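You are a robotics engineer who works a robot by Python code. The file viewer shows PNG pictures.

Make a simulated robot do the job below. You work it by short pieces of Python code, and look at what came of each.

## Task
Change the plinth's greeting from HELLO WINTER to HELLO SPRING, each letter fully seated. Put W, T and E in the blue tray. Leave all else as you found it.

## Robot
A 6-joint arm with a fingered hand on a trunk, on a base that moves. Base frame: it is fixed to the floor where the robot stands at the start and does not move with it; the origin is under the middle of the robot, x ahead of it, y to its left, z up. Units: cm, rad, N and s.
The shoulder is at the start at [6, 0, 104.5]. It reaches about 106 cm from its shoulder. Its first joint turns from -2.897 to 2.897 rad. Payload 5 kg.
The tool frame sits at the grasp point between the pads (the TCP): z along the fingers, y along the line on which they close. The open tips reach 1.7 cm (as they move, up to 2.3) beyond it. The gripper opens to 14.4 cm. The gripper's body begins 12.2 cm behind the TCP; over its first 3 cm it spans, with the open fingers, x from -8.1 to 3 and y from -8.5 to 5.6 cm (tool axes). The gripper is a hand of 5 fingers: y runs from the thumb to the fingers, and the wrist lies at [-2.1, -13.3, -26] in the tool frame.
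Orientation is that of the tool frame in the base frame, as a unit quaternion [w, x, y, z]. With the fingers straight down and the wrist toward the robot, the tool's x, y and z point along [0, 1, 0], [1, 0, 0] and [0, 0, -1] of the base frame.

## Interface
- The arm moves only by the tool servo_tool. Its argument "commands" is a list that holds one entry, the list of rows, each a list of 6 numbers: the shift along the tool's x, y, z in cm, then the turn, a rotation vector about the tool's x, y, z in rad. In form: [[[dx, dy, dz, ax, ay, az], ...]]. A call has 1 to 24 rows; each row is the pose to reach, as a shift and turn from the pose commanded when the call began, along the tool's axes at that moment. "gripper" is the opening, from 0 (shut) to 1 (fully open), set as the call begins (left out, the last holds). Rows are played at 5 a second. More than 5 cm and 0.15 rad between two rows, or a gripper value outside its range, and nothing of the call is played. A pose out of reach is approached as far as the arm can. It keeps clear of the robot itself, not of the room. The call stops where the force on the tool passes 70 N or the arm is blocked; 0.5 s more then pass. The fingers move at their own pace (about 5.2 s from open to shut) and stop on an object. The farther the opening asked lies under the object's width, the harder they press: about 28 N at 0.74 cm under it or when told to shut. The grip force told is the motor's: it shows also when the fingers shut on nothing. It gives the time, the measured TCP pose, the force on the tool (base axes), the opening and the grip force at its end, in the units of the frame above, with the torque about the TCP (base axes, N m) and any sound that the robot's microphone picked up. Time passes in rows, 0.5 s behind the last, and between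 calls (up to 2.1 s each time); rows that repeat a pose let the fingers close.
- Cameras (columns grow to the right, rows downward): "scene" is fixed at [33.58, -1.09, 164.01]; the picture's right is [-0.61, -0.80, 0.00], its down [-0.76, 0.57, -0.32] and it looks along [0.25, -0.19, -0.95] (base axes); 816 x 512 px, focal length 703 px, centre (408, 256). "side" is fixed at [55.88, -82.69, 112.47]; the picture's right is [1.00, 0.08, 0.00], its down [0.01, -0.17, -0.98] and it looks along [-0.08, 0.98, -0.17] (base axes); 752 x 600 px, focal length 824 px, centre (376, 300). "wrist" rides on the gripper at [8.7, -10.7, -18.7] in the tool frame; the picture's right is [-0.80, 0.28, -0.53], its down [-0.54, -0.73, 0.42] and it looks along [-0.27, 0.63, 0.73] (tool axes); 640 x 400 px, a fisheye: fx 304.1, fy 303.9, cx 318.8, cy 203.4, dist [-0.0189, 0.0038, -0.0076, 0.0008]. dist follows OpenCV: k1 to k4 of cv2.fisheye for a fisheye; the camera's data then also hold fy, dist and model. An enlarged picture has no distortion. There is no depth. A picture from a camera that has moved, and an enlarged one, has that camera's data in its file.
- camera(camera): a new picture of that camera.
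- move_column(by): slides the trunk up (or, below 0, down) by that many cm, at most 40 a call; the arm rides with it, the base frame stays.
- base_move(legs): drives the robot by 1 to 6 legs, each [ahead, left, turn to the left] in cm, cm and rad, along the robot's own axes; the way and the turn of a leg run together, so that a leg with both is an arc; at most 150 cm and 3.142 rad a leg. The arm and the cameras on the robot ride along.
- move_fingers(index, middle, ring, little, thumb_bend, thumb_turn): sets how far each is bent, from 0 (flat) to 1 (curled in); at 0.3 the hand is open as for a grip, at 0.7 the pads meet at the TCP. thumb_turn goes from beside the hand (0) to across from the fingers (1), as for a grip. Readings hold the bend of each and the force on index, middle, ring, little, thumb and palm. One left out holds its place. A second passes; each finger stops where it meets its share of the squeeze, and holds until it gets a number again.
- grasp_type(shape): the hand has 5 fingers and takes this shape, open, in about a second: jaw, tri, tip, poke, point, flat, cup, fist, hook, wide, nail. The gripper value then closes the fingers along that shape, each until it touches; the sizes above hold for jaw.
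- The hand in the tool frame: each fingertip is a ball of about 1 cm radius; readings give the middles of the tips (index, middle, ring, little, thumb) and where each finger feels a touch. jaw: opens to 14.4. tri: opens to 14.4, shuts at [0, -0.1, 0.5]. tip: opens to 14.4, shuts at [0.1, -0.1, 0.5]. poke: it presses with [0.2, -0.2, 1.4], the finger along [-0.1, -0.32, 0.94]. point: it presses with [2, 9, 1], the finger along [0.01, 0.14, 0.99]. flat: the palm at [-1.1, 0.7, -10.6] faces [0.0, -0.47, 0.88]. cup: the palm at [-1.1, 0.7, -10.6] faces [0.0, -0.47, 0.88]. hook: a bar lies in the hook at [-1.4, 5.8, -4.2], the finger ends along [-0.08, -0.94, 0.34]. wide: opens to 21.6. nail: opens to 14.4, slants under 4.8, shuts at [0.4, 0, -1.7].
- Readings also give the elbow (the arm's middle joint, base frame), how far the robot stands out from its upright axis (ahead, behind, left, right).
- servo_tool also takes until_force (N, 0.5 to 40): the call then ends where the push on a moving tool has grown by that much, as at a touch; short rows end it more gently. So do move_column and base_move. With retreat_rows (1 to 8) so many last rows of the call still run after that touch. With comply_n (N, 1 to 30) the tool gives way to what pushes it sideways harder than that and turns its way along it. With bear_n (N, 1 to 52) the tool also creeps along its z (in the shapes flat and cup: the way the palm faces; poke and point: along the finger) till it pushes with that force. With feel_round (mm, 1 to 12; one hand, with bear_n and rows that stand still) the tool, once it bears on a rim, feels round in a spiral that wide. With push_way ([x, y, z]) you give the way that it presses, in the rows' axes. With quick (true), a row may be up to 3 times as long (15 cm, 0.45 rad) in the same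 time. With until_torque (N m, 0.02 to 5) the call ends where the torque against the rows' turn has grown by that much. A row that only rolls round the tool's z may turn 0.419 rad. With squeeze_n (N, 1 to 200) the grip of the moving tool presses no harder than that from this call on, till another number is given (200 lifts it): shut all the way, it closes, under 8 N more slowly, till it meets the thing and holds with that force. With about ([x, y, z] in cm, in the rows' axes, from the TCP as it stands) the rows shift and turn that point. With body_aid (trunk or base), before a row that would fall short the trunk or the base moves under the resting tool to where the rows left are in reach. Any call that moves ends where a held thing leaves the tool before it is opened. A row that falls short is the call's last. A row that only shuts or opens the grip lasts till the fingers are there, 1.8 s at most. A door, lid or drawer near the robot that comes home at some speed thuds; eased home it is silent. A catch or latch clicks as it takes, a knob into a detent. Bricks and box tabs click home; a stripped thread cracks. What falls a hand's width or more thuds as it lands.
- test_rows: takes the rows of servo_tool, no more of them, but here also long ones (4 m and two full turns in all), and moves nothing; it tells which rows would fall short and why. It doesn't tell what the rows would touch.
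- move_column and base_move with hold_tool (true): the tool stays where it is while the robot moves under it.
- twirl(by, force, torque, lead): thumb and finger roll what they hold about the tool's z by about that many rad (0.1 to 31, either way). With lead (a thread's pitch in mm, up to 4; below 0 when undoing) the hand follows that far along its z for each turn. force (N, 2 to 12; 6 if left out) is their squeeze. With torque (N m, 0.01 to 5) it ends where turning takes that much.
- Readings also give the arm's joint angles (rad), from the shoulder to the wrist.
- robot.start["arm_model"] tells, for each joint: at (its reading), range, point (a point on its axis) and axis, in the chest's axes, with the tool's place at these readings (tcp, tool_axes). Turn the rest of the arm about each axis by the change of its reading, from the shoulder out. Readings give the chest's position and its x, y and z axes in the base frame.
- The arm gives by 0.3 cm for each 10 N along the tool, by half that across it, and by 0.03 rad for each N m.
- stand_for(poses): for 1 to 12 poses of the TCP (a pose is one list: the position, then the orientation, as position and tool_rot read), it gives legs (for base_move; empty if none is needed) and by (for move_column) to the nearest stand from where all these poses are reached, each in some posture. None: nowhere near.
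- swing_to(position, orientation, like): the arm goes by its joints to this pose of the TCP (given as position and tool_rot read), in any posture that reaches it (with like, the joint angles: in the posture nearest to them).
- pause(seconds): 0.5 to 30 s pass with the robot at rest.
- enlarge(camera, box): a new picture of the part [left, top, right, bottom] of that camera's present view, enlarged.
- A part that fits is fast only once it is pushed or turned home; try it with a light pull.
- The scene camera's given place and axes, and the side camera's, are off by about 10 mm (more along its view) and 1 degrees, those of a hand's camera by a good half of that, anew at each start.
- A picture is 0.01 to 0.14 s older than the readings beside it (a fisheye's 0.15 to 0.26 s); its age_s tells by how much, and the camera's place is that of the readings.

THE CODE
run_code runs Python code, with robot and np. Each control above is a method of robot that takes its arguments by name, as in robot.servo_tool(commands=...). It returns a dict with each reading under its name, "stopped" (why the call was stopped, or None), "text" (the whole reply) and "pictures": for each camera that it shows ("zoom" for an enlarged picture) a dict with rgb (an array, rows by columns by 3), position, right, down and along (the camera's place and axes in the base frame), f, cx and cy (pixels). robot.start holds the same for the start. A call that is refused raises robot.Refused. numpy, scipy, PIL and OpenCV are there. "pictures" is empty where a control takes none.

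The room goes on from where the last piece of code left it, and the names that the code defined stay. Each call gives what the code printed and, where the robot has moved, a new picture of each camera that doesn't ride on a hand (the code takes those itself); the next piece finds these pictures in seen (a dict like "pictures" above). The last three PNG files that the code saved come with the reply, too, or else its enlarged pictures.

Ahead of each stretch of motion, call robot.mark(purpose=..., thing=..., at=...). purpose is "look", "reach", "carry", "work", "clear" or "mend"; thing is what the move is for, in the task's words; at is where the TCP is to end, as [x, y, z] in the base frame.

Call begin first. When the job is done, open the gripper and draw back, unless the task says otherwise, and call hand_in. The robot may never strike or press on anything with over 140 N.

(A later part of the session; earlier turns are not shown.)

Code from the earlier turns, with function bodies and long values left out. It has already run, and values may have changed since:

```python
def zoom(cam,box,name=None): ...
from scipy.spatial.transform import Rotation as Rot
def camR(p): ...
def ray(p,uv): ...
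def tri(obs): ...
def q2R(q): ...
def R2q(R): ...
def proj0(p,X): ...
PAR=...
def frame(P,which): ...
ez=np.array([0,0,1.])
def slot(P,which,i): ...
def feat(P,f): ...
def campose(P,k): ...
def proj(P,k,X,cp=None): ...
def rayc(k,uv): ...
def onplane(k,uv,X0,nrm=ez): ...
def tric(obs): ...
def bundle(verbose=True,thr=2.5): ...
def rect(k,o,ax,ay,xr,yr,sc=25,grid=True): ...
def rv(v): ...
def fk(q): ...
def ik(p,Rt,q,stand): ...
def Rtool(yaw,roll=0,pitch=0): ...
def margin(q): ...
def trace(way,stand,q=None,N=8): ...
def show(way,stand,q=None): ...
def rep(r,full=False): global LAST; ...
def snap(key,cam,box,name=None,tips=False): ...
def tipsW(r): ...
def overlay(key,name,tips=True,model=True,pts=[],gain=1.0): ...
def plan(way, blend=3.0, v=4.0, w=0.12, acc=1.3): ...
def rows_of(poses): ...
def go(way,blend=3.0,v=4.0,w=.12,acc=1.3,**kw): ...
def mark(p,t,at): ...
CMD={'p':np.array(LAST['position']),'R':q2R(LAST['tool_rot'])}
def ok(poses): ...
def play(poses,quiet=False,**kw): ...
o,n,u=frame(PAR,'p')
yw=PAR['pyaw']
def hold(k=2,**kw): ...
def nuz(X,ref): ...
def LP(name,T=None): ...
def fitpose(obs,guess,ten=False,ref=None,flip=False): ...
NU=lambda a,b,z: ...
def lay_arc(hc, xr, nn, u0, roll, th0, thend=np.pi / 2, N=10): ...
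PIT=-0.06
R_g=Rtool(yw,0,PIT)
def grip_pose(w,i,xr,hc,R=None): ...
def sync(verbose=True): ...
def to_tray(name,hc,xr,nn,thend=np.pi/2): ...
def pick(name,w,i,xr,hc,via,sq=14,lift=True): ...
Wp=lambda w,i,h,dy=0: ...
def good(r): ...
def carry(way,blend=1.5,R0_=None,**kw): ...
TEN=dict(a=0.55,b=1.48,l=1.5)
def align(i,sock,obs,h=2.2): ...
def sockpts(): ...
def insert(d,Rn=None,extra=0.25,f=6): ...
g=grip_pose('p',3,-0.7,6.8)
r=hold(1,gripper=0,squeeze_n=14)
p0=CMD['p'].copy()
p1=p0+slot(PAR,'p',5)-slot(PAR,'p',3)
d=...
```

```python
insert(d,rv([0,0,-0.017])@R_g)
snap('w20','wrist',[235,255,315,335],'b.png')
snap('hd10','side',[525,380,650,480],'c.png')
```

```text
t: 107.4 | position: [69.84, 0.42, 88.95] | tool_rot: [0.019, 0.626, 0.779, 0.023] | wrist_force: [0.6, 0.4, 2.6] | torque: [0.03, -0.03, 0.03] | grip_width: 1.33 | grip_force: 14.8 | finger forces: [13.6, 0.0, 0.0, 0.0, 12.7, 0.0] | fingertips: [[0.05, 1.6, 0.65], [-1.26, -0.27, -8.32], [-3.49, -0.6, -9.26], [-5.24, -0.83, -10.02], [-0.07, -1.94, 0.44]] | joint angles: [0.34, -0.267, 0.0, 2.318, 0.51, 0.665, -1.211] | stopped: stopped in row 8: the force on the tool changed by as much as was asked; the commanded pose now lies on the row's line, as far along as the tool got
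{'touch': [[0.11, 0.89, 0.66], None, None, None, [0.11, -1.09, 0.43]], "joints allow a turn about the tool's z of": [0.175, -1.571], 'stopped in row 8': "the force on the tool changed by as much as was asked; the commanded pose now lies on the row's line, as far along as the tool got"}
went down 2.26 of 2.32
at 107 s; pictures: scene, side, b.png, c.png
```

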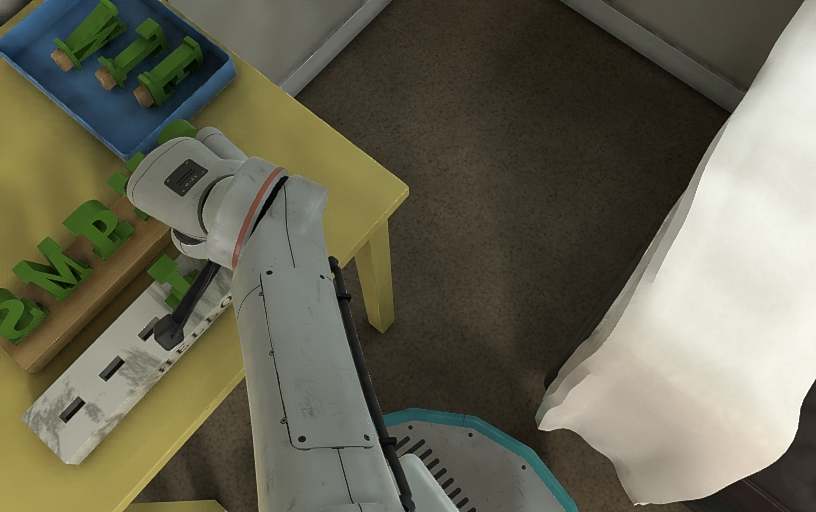

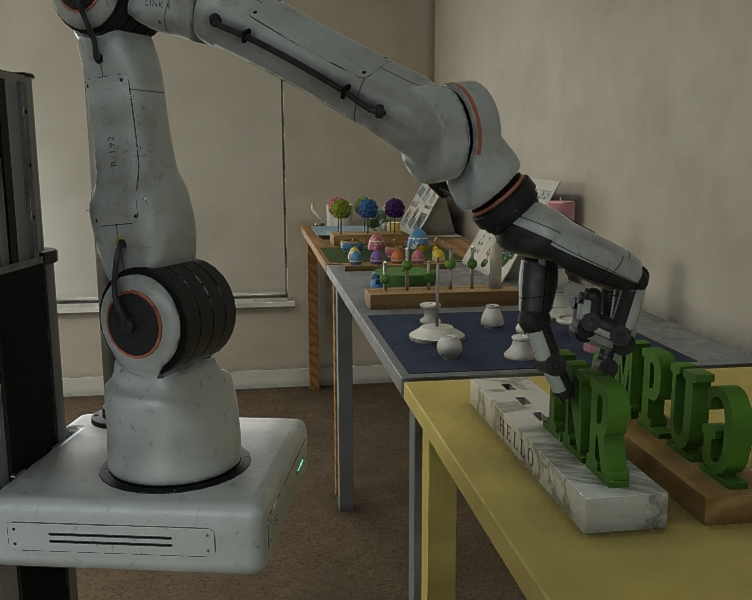

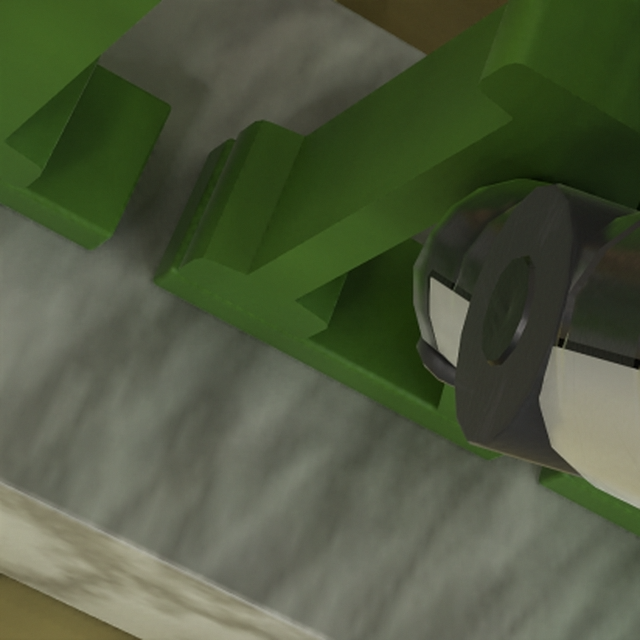

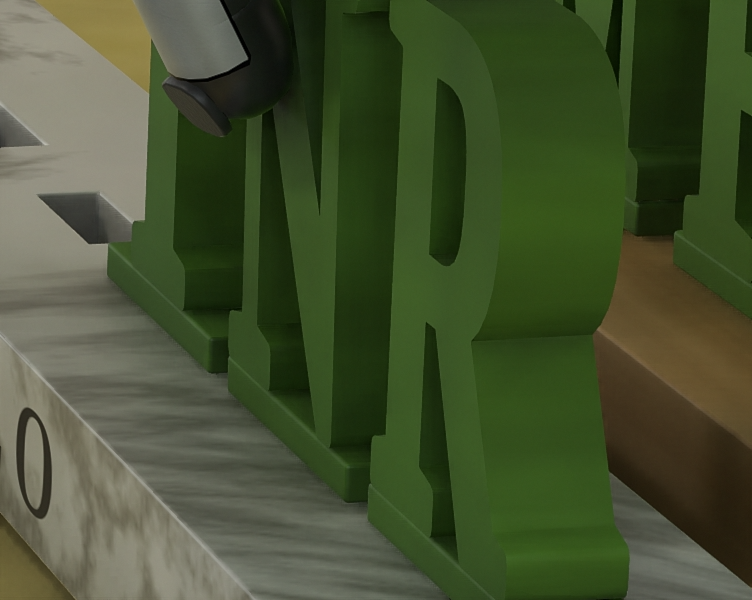

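```python
CMD['p'],CMD['R']=sync()
mark('clear','letter N',CMD['p'])
hold(1,gripper=0.3)
g=grip_pose('p',6,-1.25,8.2)-n*0.3
mark('reach','letter R',g)
go([(g,R_g)],v=2.5)
r=hold(1,gripper=0,squeeze_n=14)
snap('w18','wrist',[210,170,400,360]);overlay('w18','a.png')
assert good(r)
p0=CMD['p'].copy();p1=p0+slot(PAR,'p',3)-slot(PAR,'p',6)+n*0.15
mark('carry','letter R',p1)
carry([(p0+ez*4.2+n*4.2-u*.2,R_g),(p1+ez*4.2+n*4.2+u*.6,R_g),(p1+ez*3.3+u*.3+n*.3,R_g),(p1+ez*2.3,R_g)],v=2.5)
rep(robot.pause(seconds=0.5))
snap('w20','wrist',[235,255,315,335],'b.png')
snap('hd10','side',[495,350,620,450],'c.png')
```

```text
sync [-0.14  0.12 -0.01] [-0.0003  0.0007  0.001 ] measured-cmd [ 0.14 -0.12  0.01]
t: 109.1 | position: [69.72, 0.38, 89.02] | tool_rot: [0.018, 0.627, 0.779, 0.022] | wrist_force: [0.1, 0.4, -0.2] | torque: [0.0, -0.01, 0.04] | grip_width: 4.2 | grip_force: 0.0 | finger forces: [0.0, 0.0, 0.1, 0.0, 0.0, 0.1] | fingertips: [[0.02, 3.17, 0.58], [-1.22, -0.44, -6.89], [-3.51, -0.97, -8.02], [-5.2, -1.08, -8.91], [0.06, -3.31, 0.37]] | joint angles: [0.34, -0.269, 0.0, 2.32, 0.508, 0.665, -1.208] | stopped: None
{'mean force': [0.08, 0.32, 0.48], "joints allow a turn about the tool's z of": [0.175, -1.571]}
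  err [ 0.02 -0.16  0.08] [ 0.003 -0.     0.001]
t: 110.4 | position: [71.12, -5.13, 90.21] | tool_rot: [0.017, 0.619, 0.785, 0.025] | wrist_force: [-0.4, -0.2, 1.0] | torque: [0.01, -0.02, -0.03] | grip_width: 4.19 | grip_force: 0.0 | finger forces: [0.0, 0.0, 0.0, 0.0, 0.0, 0.0] | fingertips: [[0.02, 3.17, 0.58], [-1.26, -0.5, -6.73], [-3.41, -1.03, -7.87], [-5.18, -1.26, -8.84], [0.06, -3.31, 0.37]] | joint angles: [0.483, -0.176, 0.0, 2.201, 0.529, 0.799, -1.403] | stopped: None
{"joints allow a turn about the tool's z of": [0.175, -1.571]}
  err [ 0.15 -0.1  -0.1 ] [-0.     0.004 -0.003]
t: 112.3 | position: [71.12, -5.18, 90.2] | tool_rot: [0.017, 0.619, 0.784, 0.024] | wrist_force: [-0.2, -0.1, 0.3] | torque: [0.02, 0.0, -0.03] | grip_width: 1.64 | grip_force: 13.6 | finger forces: [11.8, 0.1, 0.0, 0.0, 11.9, 0.1] | fingertips: [[0.19, 1.67, 0.48], [-1.15, -0.5, -7.45], [-3.54, -0.98, -8.6], [-5.12, -1.01, -9.35], [0.06, -1.95, 0.38]] | joint angles: [0.482, -0.175, 0.0, 2.203, 0.529, 0.796, -1.401] | stopped: None
{'mean force': [-0.09, -0.01, 0.25], 'touch': [[0.15, 0.89, 0.42], None, None, None, [0.0, -1.15, 0.4]], "joints allow a turn about the tool's z of": [0.175, -1.571]}
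  err [ 0.15 -0.15 -0.11] [ 0.001  0.003 -0.001]
w18 tip [355.5 258.4] 35.7
w18 tip [320.2 378.1] 39.4
t: 116.0 | position: [66.93, 13.01, 92.55] | tool_rot: [0.019, 0.619, 0.785, 0.025] | wrist_force: [0.7, -0.1, -1.0] | torque: [0.01, -0.01, 0.01] | grip_width: 1.62 | grip_force: 13.9 | finger forces: [12.2, 0.0, 0.0, 0.0, 12.3, 0.1] | fingertips: [[0.19, 1.67, 0.48], [-1.14, -0.33, -8.26], [-3.52, -0.68, -9.2], [-5.3, -0.86, -10.03], [0.06, -1.95, 0.38]] | joint angles: [-0.051, -0.454, 0.0, 2.367, 0.07, 0.628, -0.496] | stopped: None
{'touch': [[0.21, 0.88, 0.55], None, None, None, [0.05, -1.07, 0.43]], "joints allow a turn about the tool's z of": [0.0, 0.0]}
  err [ 0.11 -0.13 -0.06] [-0.003  0.001 -0.003]
t: 116.5 | position: [66.94, 13.0, 92.56] | tool_rot: [0.019, 0.619, 0.785, 0.024] | wrist_force: [0.2, 0.4, -0.2] | torque: [-0.03, 0.06, -0.01] | grip_width: 1.62 | grip_force: 14.0 | finger forces: [12.2, 0.0, 0.0, 0.0, 12.2, 0.1] | fingertips: [[0.19, 1.67, 0.48], [-1.14, -0.33, -8.26], [-3.52, -0.68, -9.2], [-5.3, -0.86, -10.03], [0.06, -1.95, 0.38]] | joint angles: [-0.051, -0.452, 0.0, 2.365, 0.066, 0.632, -0.496] | stopped: None
{'mean force': [0.15, -0.55, -0.36], 'touch': [[0.13, 0.85, 0.46], None, None, None, [-0.01, -1.07, 0.43]]}
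at 117 s; pictures: scene, side, a.png, b.png, c.png
```

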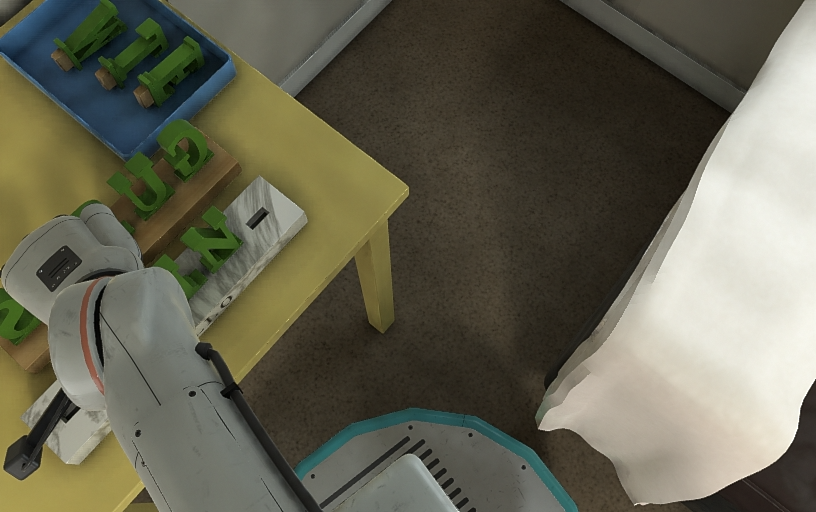

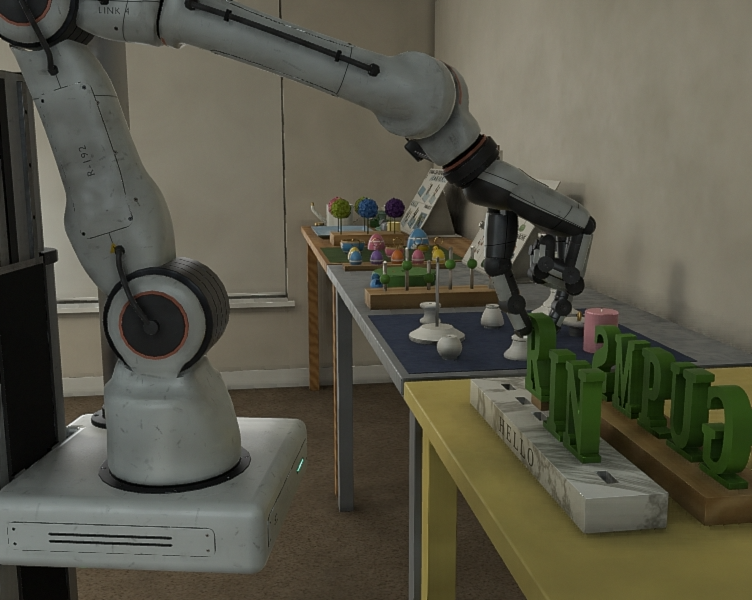

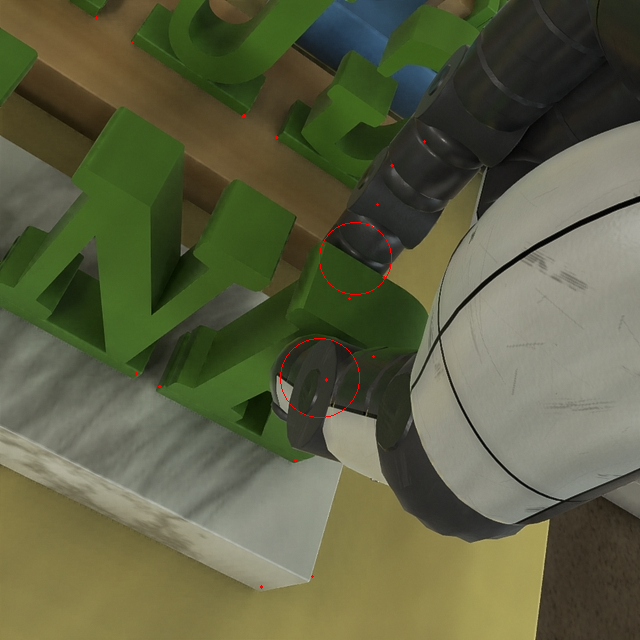

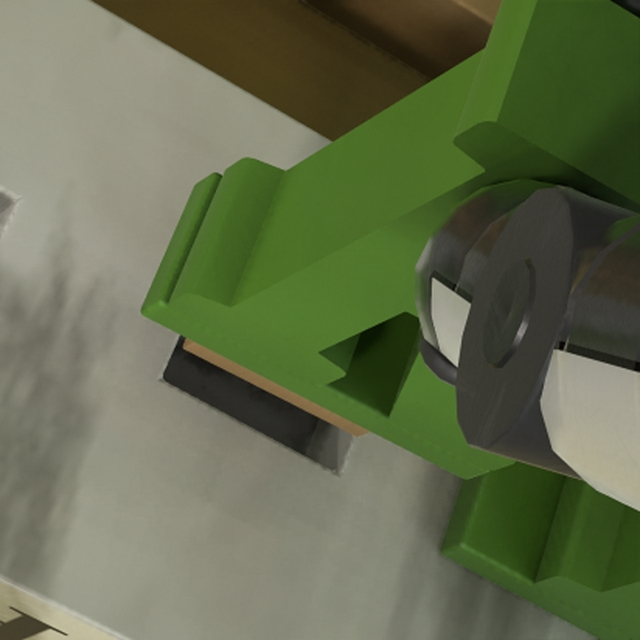

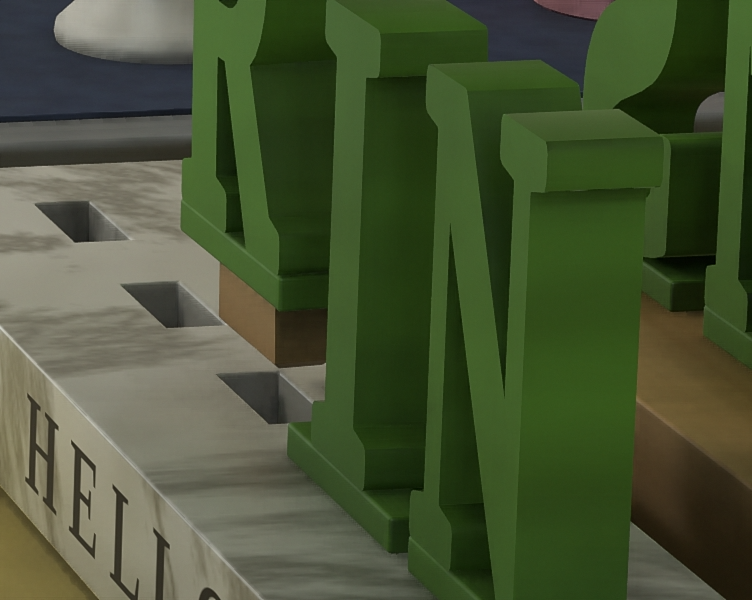

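```python
X,R,d=align(3,[('hd10','fl',(217,374)),('hd10','fr',(270,424)),('hd10','bl',(279,371)),('w20','fl',(159,379)),('w20','fr',(341,476))],
[('hd10','Tflb',(219,317)),('hd10','Tfrb',(274,367)),('hd10','Fflb',(181,227)),('hd10','Ffrb',(279,311)),
('w20','Tflb',(183,348)),('w20','Tfrb',(359,437)),('w20','Fflb',(141,313)),('w20','Fblt',(213,172)),('w20','Ffrb',(465,480))])
if np.linalg.norm(d[:2])<.3:
    insert(d)
    snap('w20','wrist',[235,255,315,335],'b.png')
    snap('hd10','side',[495,350,620,450],'c.png')
```

```text
{'hd10': [[2.7, -2.0], [2.7, -2.6], [-0.7, -1.9]], 'w20': [[10.2, -12.9], [3.3, -16.8]]}
foot [0.05 0.3  2.61] tenon tip [0.07 0.32 1.11] rot(n,u,z) [ 0.012 -0.013  0.023] sd [0.014 0.012 0.022 0.007 0.012 0.005]
res [[2.0, -1.0], [1.0, -4.0], [2.0, 1.0], [1.0, -2.0], [-0.0, 1.0], [-5.0, 0.0], [1.0, 0.0], [1.0, 5.0], [-2.0, -1.0]]
at 117 s; pictures: none, as the robot has not moved
```

```python
insert(d)
snap('w20','wrist',[235,255,315,335],'b.png')
snap('hd10','side',[495,350,620,450],'c.png')
```

```text
t: 119.0 | position: [66.82, 12.86, 90.22] | tool_rot: [0.018, 0.619, 0.785, 0.024] | wrist_force: [0.8, 0.3, 0.6] | torque: [0.02, -0.01, 0.01] | grip_width: 1.65 | grip_force: 14.1 | finger forces: [13.0, 0.0, 0.0, 0.0, 12.6, 0.0] | fingertips: [[0.17, 1.62, 0.53], [-1.14, -0.33, -8.26], [-3.6, -0.58, -9.3], [-5.33, -0.78, -9.96], [0.08, -1.96, 0.32]] | joint angles: [-0.04, -0.431, 0.0, 2.414, 0.134, 0.553, -0.534] | stopped: stopped in row 8: the force on the tool changed by as much as was asked; the commanded pose now lies on the row's line, as far along as the tool got
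{'touch': [[0.2, 0.89, 0.47], None, None, None, [0.05, -1.14, 0.45]], "joints allow a turn about the tool's z of": [0.0, 0.0], 'stopped in row 8': "the force on the tool changed by as much as was asked; the commanded pose now lies on the row's line, as far along as the tool got"}
went down 2.39 of 2.61
at 119 s; pictures: scene, side, b.png, c.png
```

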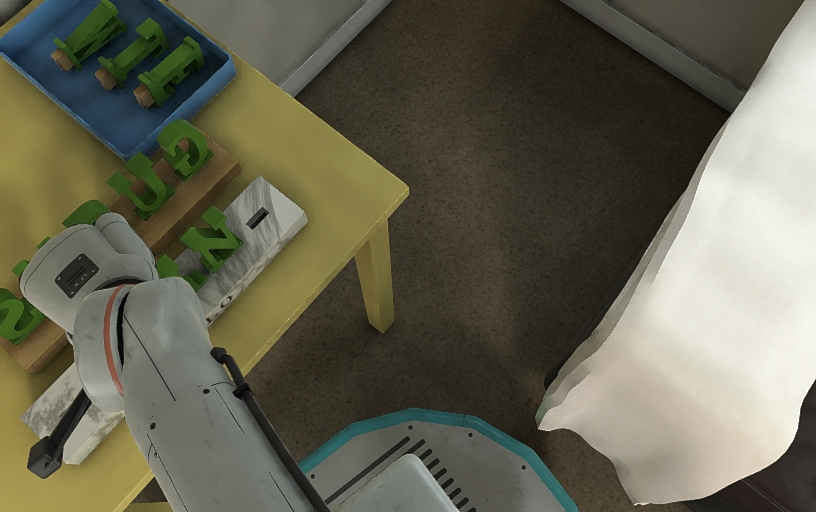

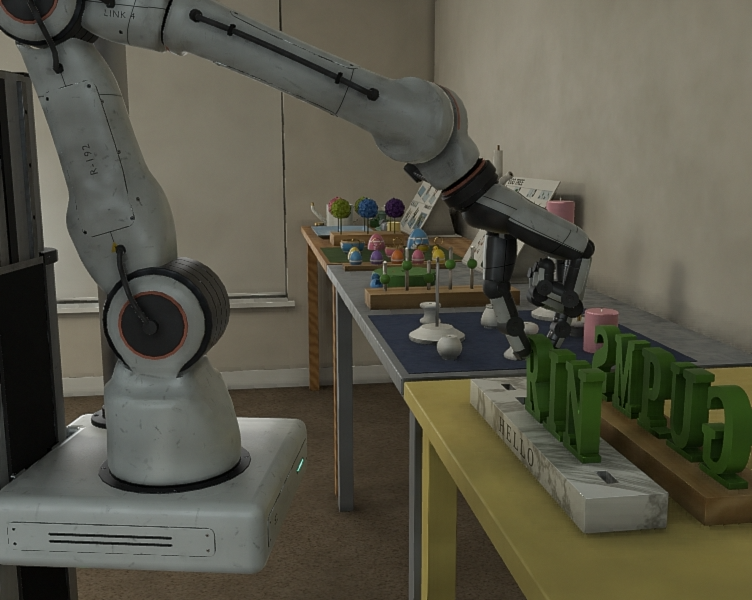

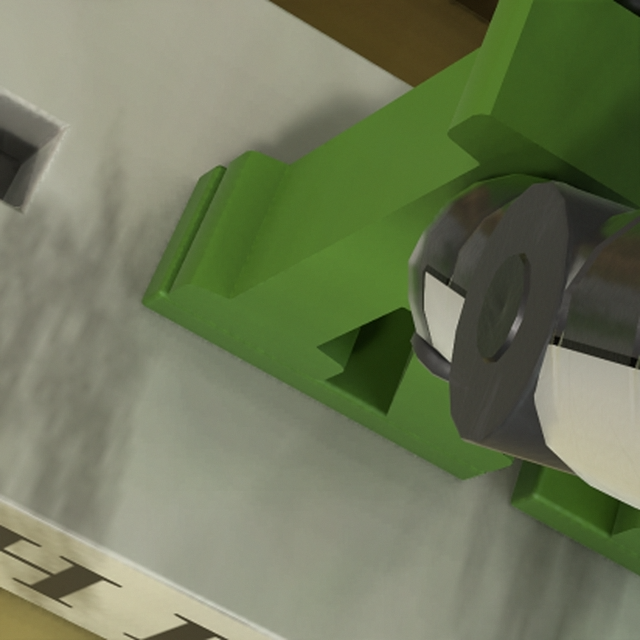

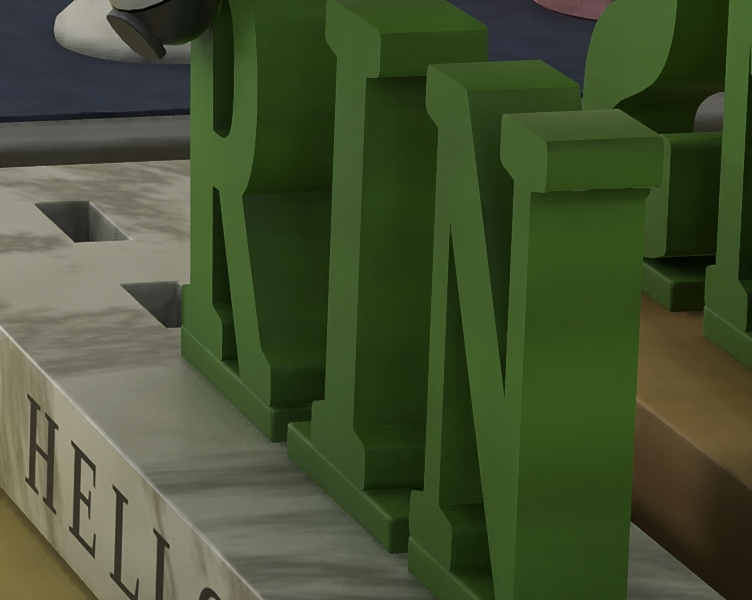

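```python
CMD['p'],CMD['R']=sync()
mark('clear','letter R',CMD['p'])
hold(1,gripper=0.3)
g=grip_pose('r',3,-0.85,8.1)-n*0.2
mark('reach','letter P',g)
go([(np.r_[CMD['p'][:2],95.5],R_g),(np.r_[g[:2],95.5],R_g),(g,R_g)],blend=2.5,v=2.2)
r=hold(1,gripper=0,squeeze_n=14)
snap('w18','wrist',[210,170,400,360]);overlay('w18','a.png')
assert good(r)
p0=CMD['p'].copy();p1=p0+slot(PAR,'p',2)-slot(PAR,'r',3)
mark('carry','letter P',p1)
carry([(p0+ez*4.8-n*4.2,R_g),(p1+ez*4.2+n*3.8+u*.6,R_g),(p1+ez*3.3+u*.3+n*.3,R_g),(p1+ez*2.2,R_g)],v=2.5)
rep(robot.pause(seconds=0.5))
snap('w20','wrist',[235,255,315,335],'b.png')
snap('hd10','side',[480,340,605,440],'c.png')
```

```text
sync [ 0.01 -0.05 -0.14] [ 0.0001 -0.0002  0.0002] measured-cmd [-0.01  0.05  0.14]
t: 120.7 | position: [66.82, 12.85, 90.2] | tool_rot: [0.019, 0.619, 0.785, 0.024] | wrist_force: [0.1, 0.2, 0.2] | torque: [0.02, -0.01, -0.02] | grip_width: 4.31 | grip_force: 0.1 | finger forces: [0.0, 0.0, 0.0, 0.0, 0.1, 0.0] | fingertips: [[-0.02, 3.2, 0.6], [-1.14, -0.55, -6.76], [-3.64, -1.03, -7.92], [-5.17, -1.05, -8.94], [0.01, -3.33, 0.36]] | joint angles: [-0.04, -0.431, 0.0, 2.414, 0.134, 0.555, -0.534] | stopped: None
{'mean force': [0.27, 0.25, 0.07], "joints allow a turn about the tool's z of": [0.0, 0.0]}
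  err [-0.01  0.04  0.12] [-0.001  0.    -0.003]
t: 124.1 | position: [79.61, 10.58, 89.54] | tool_rot: [0.017, 0.619, 0.785, 0.023] | wrist_force: [0.7, -0.5, 0.2] | torque: [0.02, 0.0, 0.01] | grip_width: 4.32 | grip_force: 0.1 | finger forces: [0.0, 0.1, 0.1, 0.0, 0.0, 0.0] | fingertips: [[-0.02, 3.2, 0.6], [-1.32, -0.51, -6.65], [-3.64, -1.03, -7.92], [-5.15, -1.18, -8.77], [0.01, -3.33, 0.36]] | joint angles: [0.028, -0.045, 0.0, 2.087, 0.271, 0.513, -0.695] | stopped: None
{"joints allow a turn about the tool's z of": [0.0, -1.92]}
  err [-0.04 -0.03  0.08] [ 0.003  0.002 -0.003]
t: 126.0 | position: [79.62, 10.56, 89.52] | tool_rot: [0.018, 0.619, 0.785, 0.023] | wrist_force: [0.5, -0.8, 0.0] | torque: [0.0, -0.03, -0.03] | grip_width: 1.64 | grip_force: 13.8 | finger forces: [12.5, 0.0, 0.1, 0.0, 12.4, 0.0] | fingertips: [[0.23, 1.29, 0.64], [-1.21, -0.46, -7.68], [-3.51, -0.83, -8.71], [-5.16, -1.09, -9.59], [-0.01, -2.03, 0.4]] | joint angles: [0.028, -0.045, 0.0, 2.087, 0.271, 0.513, -0.695] | stopped: None
{'mean force': [0.19, 0.03, 0.24], 'touch': [[0.23, 0.76, 0.49], None, None, None, [0.03, -1.4, 0.42]], "joints allow a turn about the tool's z of": [0.0, -1.92]}
  err [-0.03 -0.05  0.06] [ 0.002  0.    -0.003]
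w18 tip [352.7 267. ] 35.9
w18 tip [327.1 378.5] 39.5
t: 129.3 | position: [65.34, 18.96, 92.36] | tool_rot: [0.017, 0.618, 0.785, 0.024] | wrist_force: [-0.6, -0.6, -0.1] | torque: [-0.03, -0.04, 0.04] | grip_width: 1.64 | grip_force: 14.1 | finger forces: [12.4, 0.1, 0.0, 0.0, 12.4, 0.0] | fingertips: [[0.23, 1.29, 0.64], [-1.17, -0.3, -8.28], [-3.66, -0.59, -9.31], [-5.36, -0.85, -10.02], [0.12, -2.08, 0.38]] | joint angles: [-0.265, -0.471, 0.0, 2.388, -0.195, 0.602, -0.091] | stopped: None
{'touch': [[0.21, 0.71, 0.47], None, None, None, [0.08, -1.31, 0.41]], "joints allow a turn about the tool's z of": [0.0, 0.0]}
  err [-0.09  0.18 -0.05] [ 0.001  0.003 -0.004]
t: 129.8 | position: [65.35, 18.96, 92.37] | tool_rot: [0.018, 0.618, 0.785, 0.023] | wrist_force: [0.0, -0.6, -1.1] | torque: [0.05, 0.03, 0.01] | grip_width: 1.64 | grip_force: 13.7 | finger forces: [12.4, 0.0, 0.1, 0.1, 12.5, 0.0] | fingertips: [[0.23, 1.29, 0.64], [-1.17, -0.3, -8.28], [-3.66, -0.59, -9.31], [-5.36, -0.85, -10.02], [0.12, -2.08, 0.38]] | joint angles: [-0.265, -0.471, 0.0, 2.386, -0.197, 0.606, -0.093] | stopped: None
{'mean force': [0.03, -0.46, -0.45], 'touch': [[0.23, 0.69, 0.43], None, None, None, [0.08, -1.28, 0.34]]}
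at 130 s; pictures: scene, side, a.png, b.png, c.png
```

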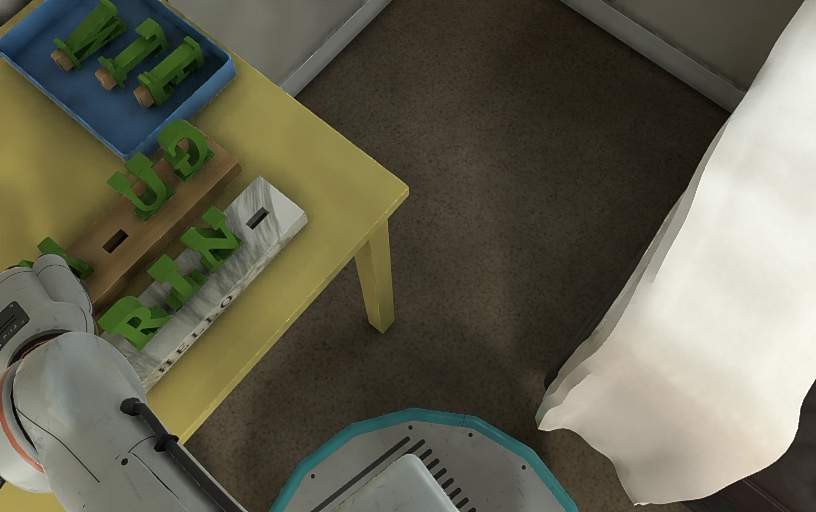

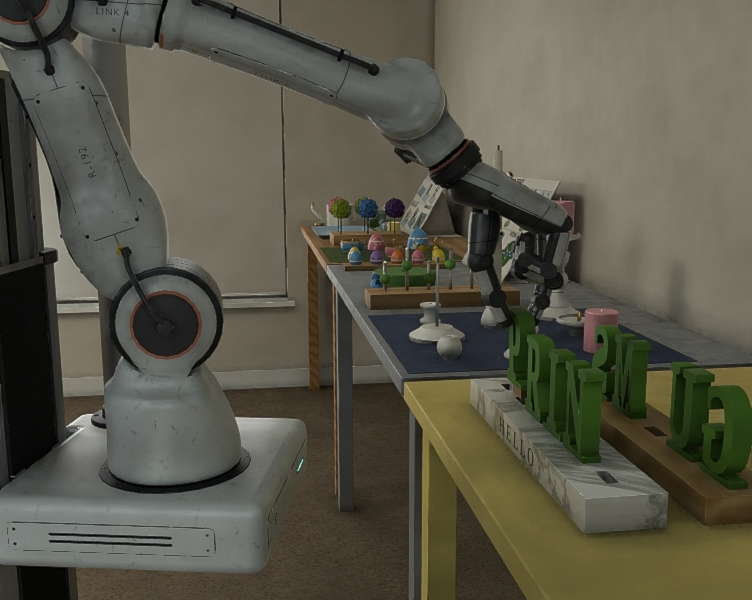

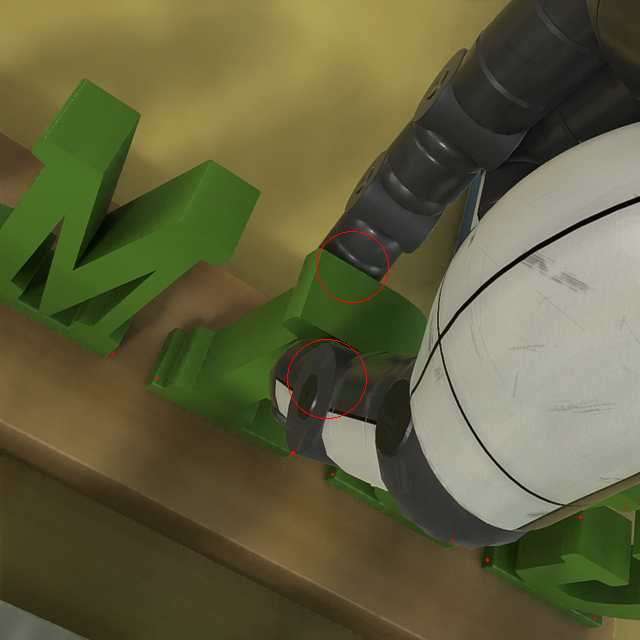

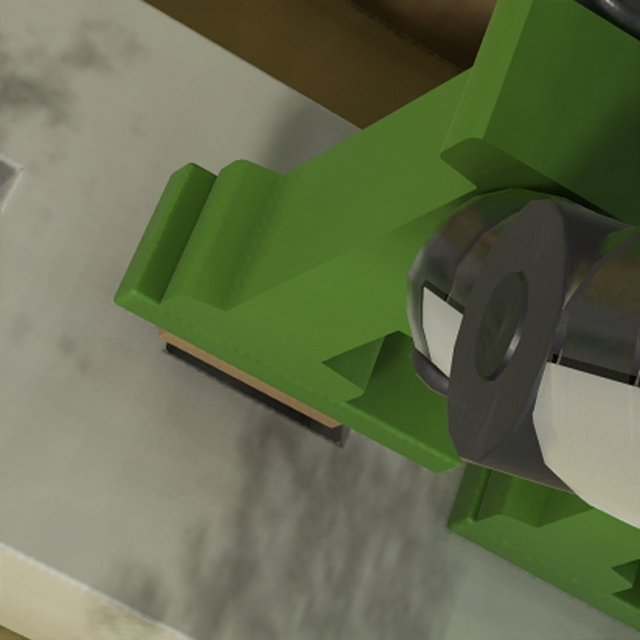

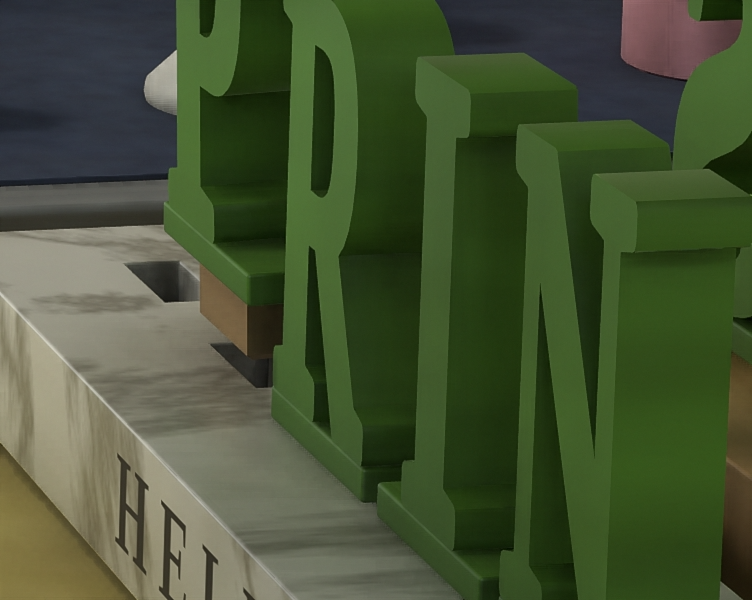

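```python
X,R,d=align(2,[('hd10','fl',(211,344)),('hd10','fr',(256,387)),('w20','fl',(163,350)),('w20','fr',(345,447))],
[('hd10','Tflb',(200,313)),('hd10','Tfrb',(246,357)),('hd10','Fflb',(163,230)),('hd10','Ffrb',(247,306)),
('w20','Tflb',(159,338)),('w20','Tfrb',(334,429)),('w20','Fflb',(114,302)),('w20','Fblt',(187,161)),('w20','Ffrb',(438,473))])
if np.linalg.norm(d[:2])<.5:
    insert(d)
    snap('w20','wrist',[235,255,315,335],'b.png')
    snap('hd10','side',[480,340,605,440],'c.png')
```

```text
{'hd10': [[1.6, -2.5], [3.6, -1.7]], 'w20': [[-0.4, -1.8], [-5.5, -4.1]]}
foot [-0.2   0.4   2.07] tenon tip [-0.16  0.42  0.57] rot(n,u,z) [ 0.009 -0.024  0.012] sd [0.014 0.013 0.022 0.008 0.012 0.005]
res [[0.0, 0.0], [1.0, -2.0], [2.0, 1.0], [1.0, -2.0], [-1.0, 0.0], [-4.0, -0.0], [-0.0, 0.0], [2.0, 5.0], [-0.0, -0.0]]
t: 131.8 | position: [65.6, 18.47, 90.4] | tool_rot: [0.019, 0.619, 0.785, 0.024] | wrist_force: [-0.5, 1.2, 4.0] | torque: [-0.03, 0.03, -0.01] | grip_width: 1.62 | grip_force: 13.9 | finger forces: [12.9, 0.0, 0.1, 0.0, 12.6, 0.1] | fingertips: [[0.25, 1.55, 0.59], [-1.17, -0.3, -8.28], [-3.66, -0.59, -9.31], [-5.36, -0.85, -10.02], [0.18, -2.11, 0.35]] | joint angles: [-0.248, -0.443, 0.0, 2.419, -0.154, 0.532, -0.106] | stopped: None
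{'touch': [[0.21, 0.8, 0.47], None, None, None, [0.18, -1.25, 0.38]], "joints allow a turn about the tool's z of": [0.0, 0.0]}
  err [-0.08  0.06  0.31] [-0.001  0.    -0.003]
went down 2.01 of 2.07
at 132 s; pictures: scene, side, b.png, c.png
```

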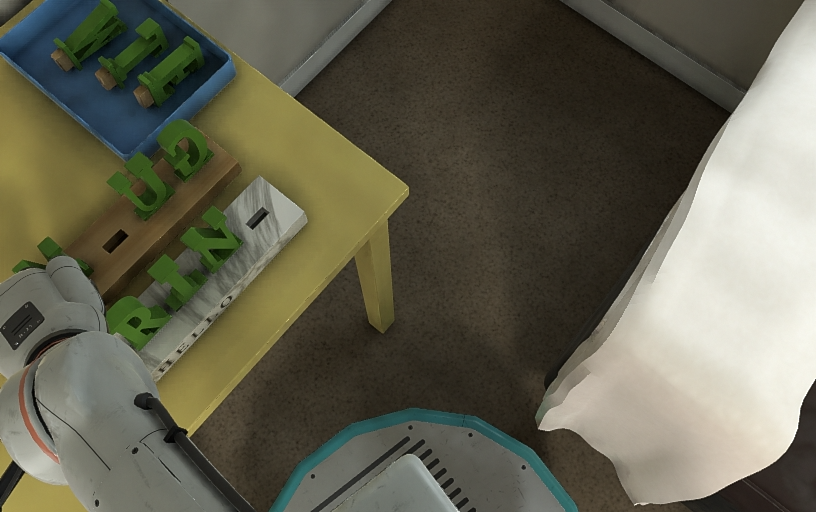

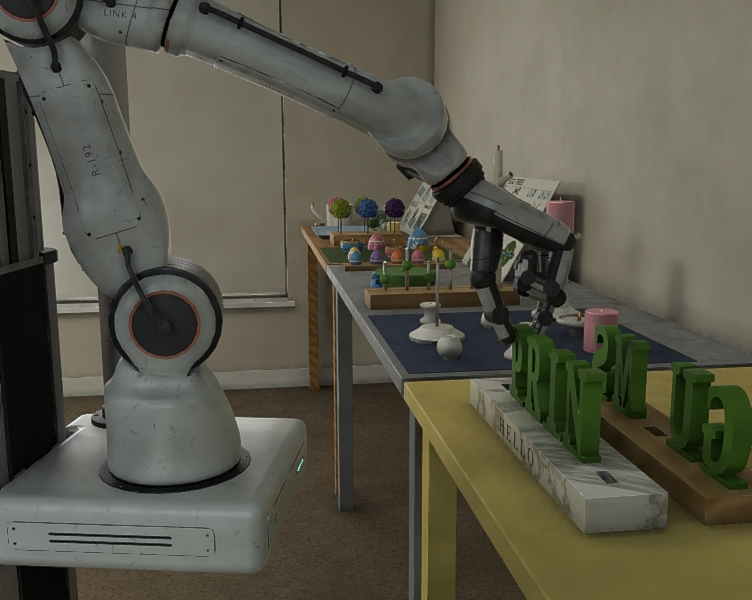

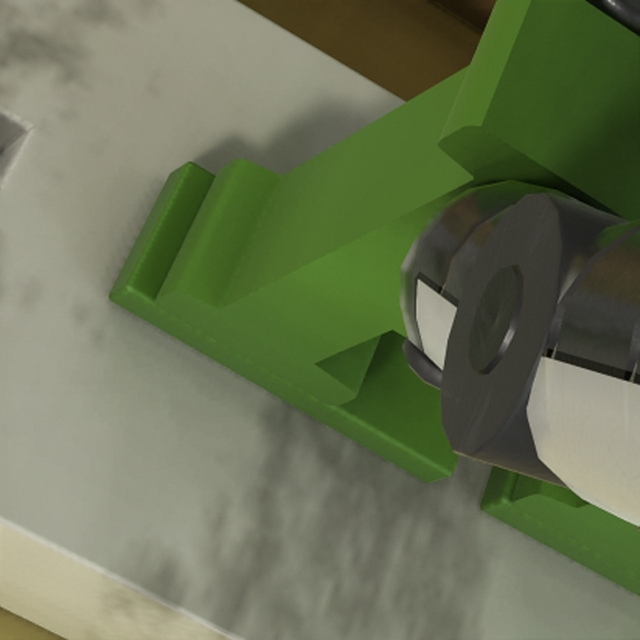

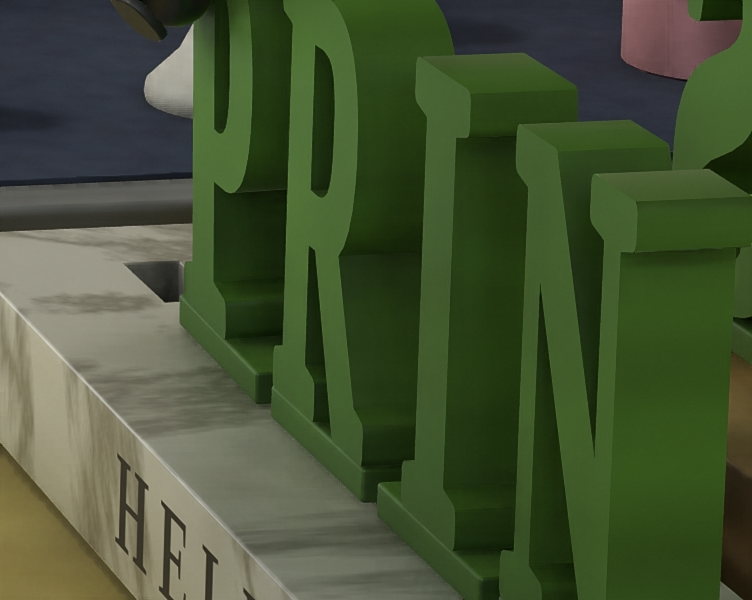

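```python
CMD['p'],CMD['R']=sync()
Ry=lambda a: Rtool(yw+a,0,PIT)
def flip_way(g,ri,pi_,xr,hc,side):
    Rf=Ry(-np.pi)
    p1=grip_pose('p',pi_,-xr,hc,Rf)-n*0.2
    zt=max(93.4,p1[2]+3.2)
    f=lambda p:np.r_[p[:2],zt]
    return p1,f,Rf
gS=grip_pose('r',1,1.25,6.45)-n*0.35
p1,f,Rf=flip_way(gS,1,1,1.25,6.45,1)
wayS=[(f(gS+u*.3-n*1),R_g),(f((gS+p1)/2+u*2.2),Ry(-np.pi/2)),(f(p1+u*1.2+n*1),Ry(-np.pi+.25)),(p1+ez*2.4,Rf)]
print(ok([(CMD['p']+ez*5,R_g),(gS+ez*7,R_g),(gS,R_g)]+wayS+[(p1-ez*.3,Rf),(p1+ez*5.5,Rf)]))
gG=grip_pose('r',5,0,8.6)-n*0.35
q1,f2,Rf=flip_way(gG,5,6,0,8.6,-1)
wayG=[(f2(gG-u*.3-n*1),R_g),(f2((gG+q1)/2-u*1.5),Ry(-np.pi/2)),(f2(q1-u*1.2+n*1),Ry(-np.pi+.25)),(q1+ez*2.4,Rf)]
print(ok([(CMD['p']+ez*5,R_g),(gG+ez*7,R_g),(gG,R_g)]+wayG+[(q1-ez*.3,Rf),(q1+ez*3.5,Rf)]))
```

```text
sync [ 0.   -0.   -0.01] [-0.0001  0.     -0.    ] measured-cmd [-0.08  0.06  0.32]
would fall short: row 7, 8, 9 (row 7: joint 6 at its end (1 is at the shoulder); short by 0.5 cm and 0.89 rad; another posture of the arm reaches the last pose; with body_aid the robot looks for a place from which the rows are in reach)
would fall short: row 7, 8, 9 (row 7: joint 6 at its end (1 is at the shoulder); short by 0.4 cm and 1.623 rad; another posture of the arm reaches the last pose; with body_aid the robot looks for a place from which the rows are in reach)
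at 132 s; pictures: scene, side
```

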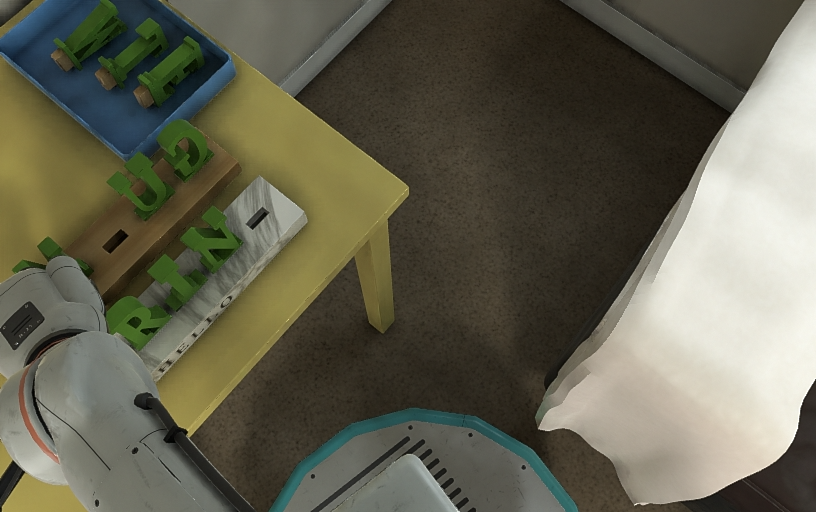

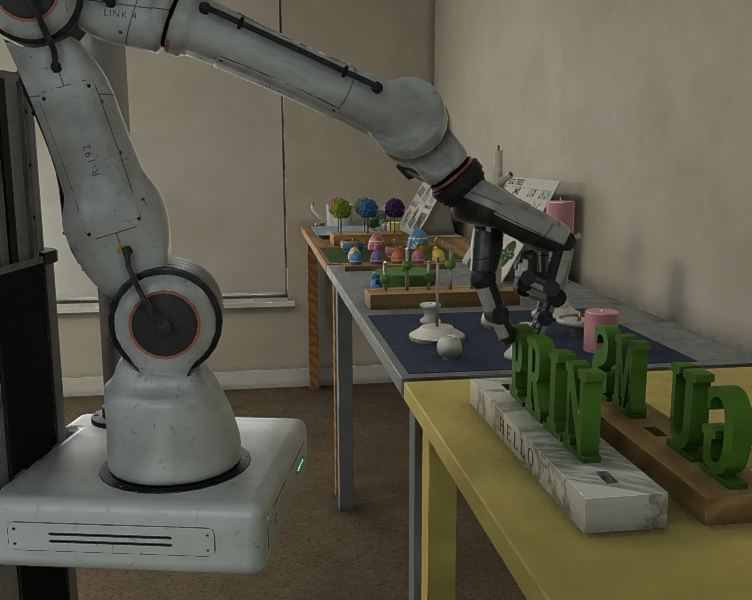

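```python
def rows_of(poses):
    out=[];prev=np.zeros(3)
    for p,R in poses:
        v=Rot.from_matrix(CMD['R'].T@R).as_rotvec();a=np.linalg.norm(v)
        if a>1e-6:
            v2=v*(1-2*np.pi/a)
            if np.linalg.norm(v2-prev)<np.linalg.norm(v-prev): v=v2
        prev=v;out.append([*map(float,CMD['R'].T@(p-CMD['p'])),*map(float,v)])
    return out
print(ok([(CMD['p']+ez*5,R_g),(gS+ez*7,R_g),(gS,R_g)]+wayS+[(p1-ez*.3,Rf),(p1+ez*5.5,Rf),(p1+ez*7,Rf),(p1+ez*9,Rf)]))
print(ok([(CMD['p']+ez*5,R_g),(gG+ez*7,R_g),(gG,R_g)]+wayG+[(q1-ez*.3,Rf),(q1+ez*3.5,Rf),(q1+ez*5,Rf),(q1+ez*7,Rf)]))
```

```text
would fall short: row 11 (row 11: joint 5 at its end (1 is at the shoulder); short by 1.5 cm and 0.0 rad; the last pose is in reach with the trunk moved by 5.0 cm; with body_aid the robot looks for a place from which the rows are in reach)
would fall short: row 11 (row 11: joint 5 at its end (1 is at the shoulder); short by 1.9 cm and 0.0 rad; the last pose is in reach with the trunk moved by 5.0 cm; with body_aid the robot looks for a place from which the rows are in reach)
at 132 s; pictures: scene, side
```

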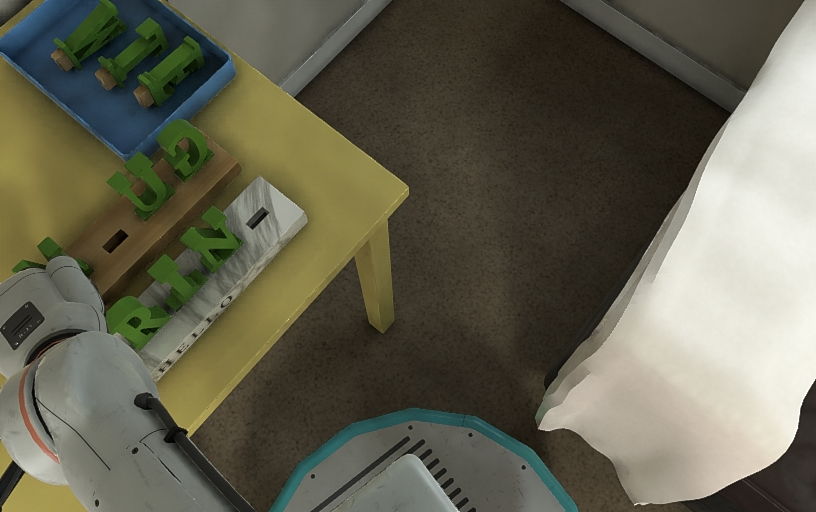

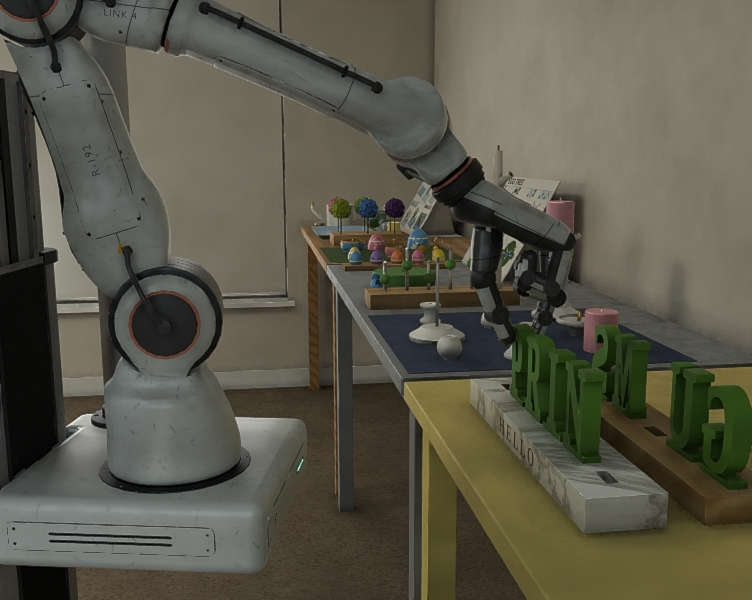

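```python
mark('clear','letter P',CMD['p'])
hold(1,gripper=0.3)
gS=grip_pose('r',1,1.25,6.45)-n*0.45
mark('reach','letter S',gS)
go([(np.r_[CMD['p'][:2],95.3],R_g),(np.r_[gS[:2],95.3],R_g),(gS,R_g)],blend=2.5,v=2.2)
r=hold(1,gripper=0,squeeze_n=14)
snap('w18','wrist',[210,170,400,360]);overlay('w18','a.png')
snap('hd5','side',[560,290,700,402],'b.png',True)
```

```text
t: 134.4 | position: [65.56, 18.46, 90.38] | tool_rot: [0.019, 0.619, 0.785, 0.023] | wrist_force: [0.7, -0.3, 0.5] | torque: [0.0, 0.03, 0.0] | grip_width: 4.52 | grip_force: 0.0 | finger forces: [0.0, 0.0, 0.1, 0.0, 0.0, 0.0] | fingertips: [[0.12, 3.21, 0.62], [-1.17, -0.52, -6.93], [-3.62, -0.96, -7.9], [-5.17, -1.14, -8.95], [0.16, -3.29, 0.43]] | joint angles: [-0.25, -0.445, 0.0, 2.419, -0.159, 0.536, -0.103] | stopped: None
{'mean force': [0.06, 0.14, 0.48], "joints allow a turn about the tool's z of": [0.0, 0.0]}
  err [-0.12  0.05  0.3 ] [ 0.    -0.001 -0.003]
t: 137.3 | position: [76.74, 22.21, 87.79] | tool_rot: [0.018, 0.619, 0.785, 0.023] | wrist_force: [-0.1, -0.3, 1.1] | torque: [-0.02, -0.01, -0.02] | grip_width: 4.54 | grip_force: 0.1 | finger forces: [0.0, 0.0, 0.0, 0.0, 0.0, 0.0] | fingertips: [[0.12, 3.21, 0.62], [-1.33, -0.48, -6.7], [-3.47, -0.98, -7.84], [-5.15, -1.2, -8.83], [0.16, -3.29, 0.43]] | joint angles: [-0.271, -0.063, 0.0, 2.152, -0.171, 0.403, -0.005] | stopped: None
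{"joints allow a turn about the tool's z of": [0.0, 0.0]}
  err [-0.01  0.04 -0.02] [ 0.002  0.    -0.003]
t: 139.2 | position: [76.76, 22.2, 87.75] | tool_rot: [0.019, 0.62, 0.784, 0.023] | wrist_force: [-0.6, 0.0, 0.7] | torque: [-0.02, -0.01, -0.01] | grip_width: 1.46 | grip_force: 14.1 | finger forces: [12.8, 0.1, 0.0, 0.0, 12.5, 0.1] | fingertips: [[0.21, 1.23, 0.59], [-1.18, -0.62, -7.37], [-3.55, -1.03, -8.47], [-5.06, -0.98, -9.37], [0.04, -2.27, 0.41]] | joint angles: [-0.271, -0.061, 0.0, 2.154, -0.173, 0.4, -0.002] | stopped: None
{'mean force': [0.02, -0.15, 0.01], 'touch': [[0.23, 0.62, 0.63], None, None, None, [-0.01, -1.4, 0.31]], "joints allow a turn about the tool's z of": [0.0, 0.0]}
  err [ 0.01  0.03 -0.06] [ 0.    -0.001  0.   ]
w18 tip [351.2 268.3] 35.8
w18 tip [319.3 385.3] 39.5
hd5 tip [306.3 320.7] 41.6
hd5 tip [170.3 328.8] 41.9
at 139 s; pictures: scene, side, a.png, b.png
```

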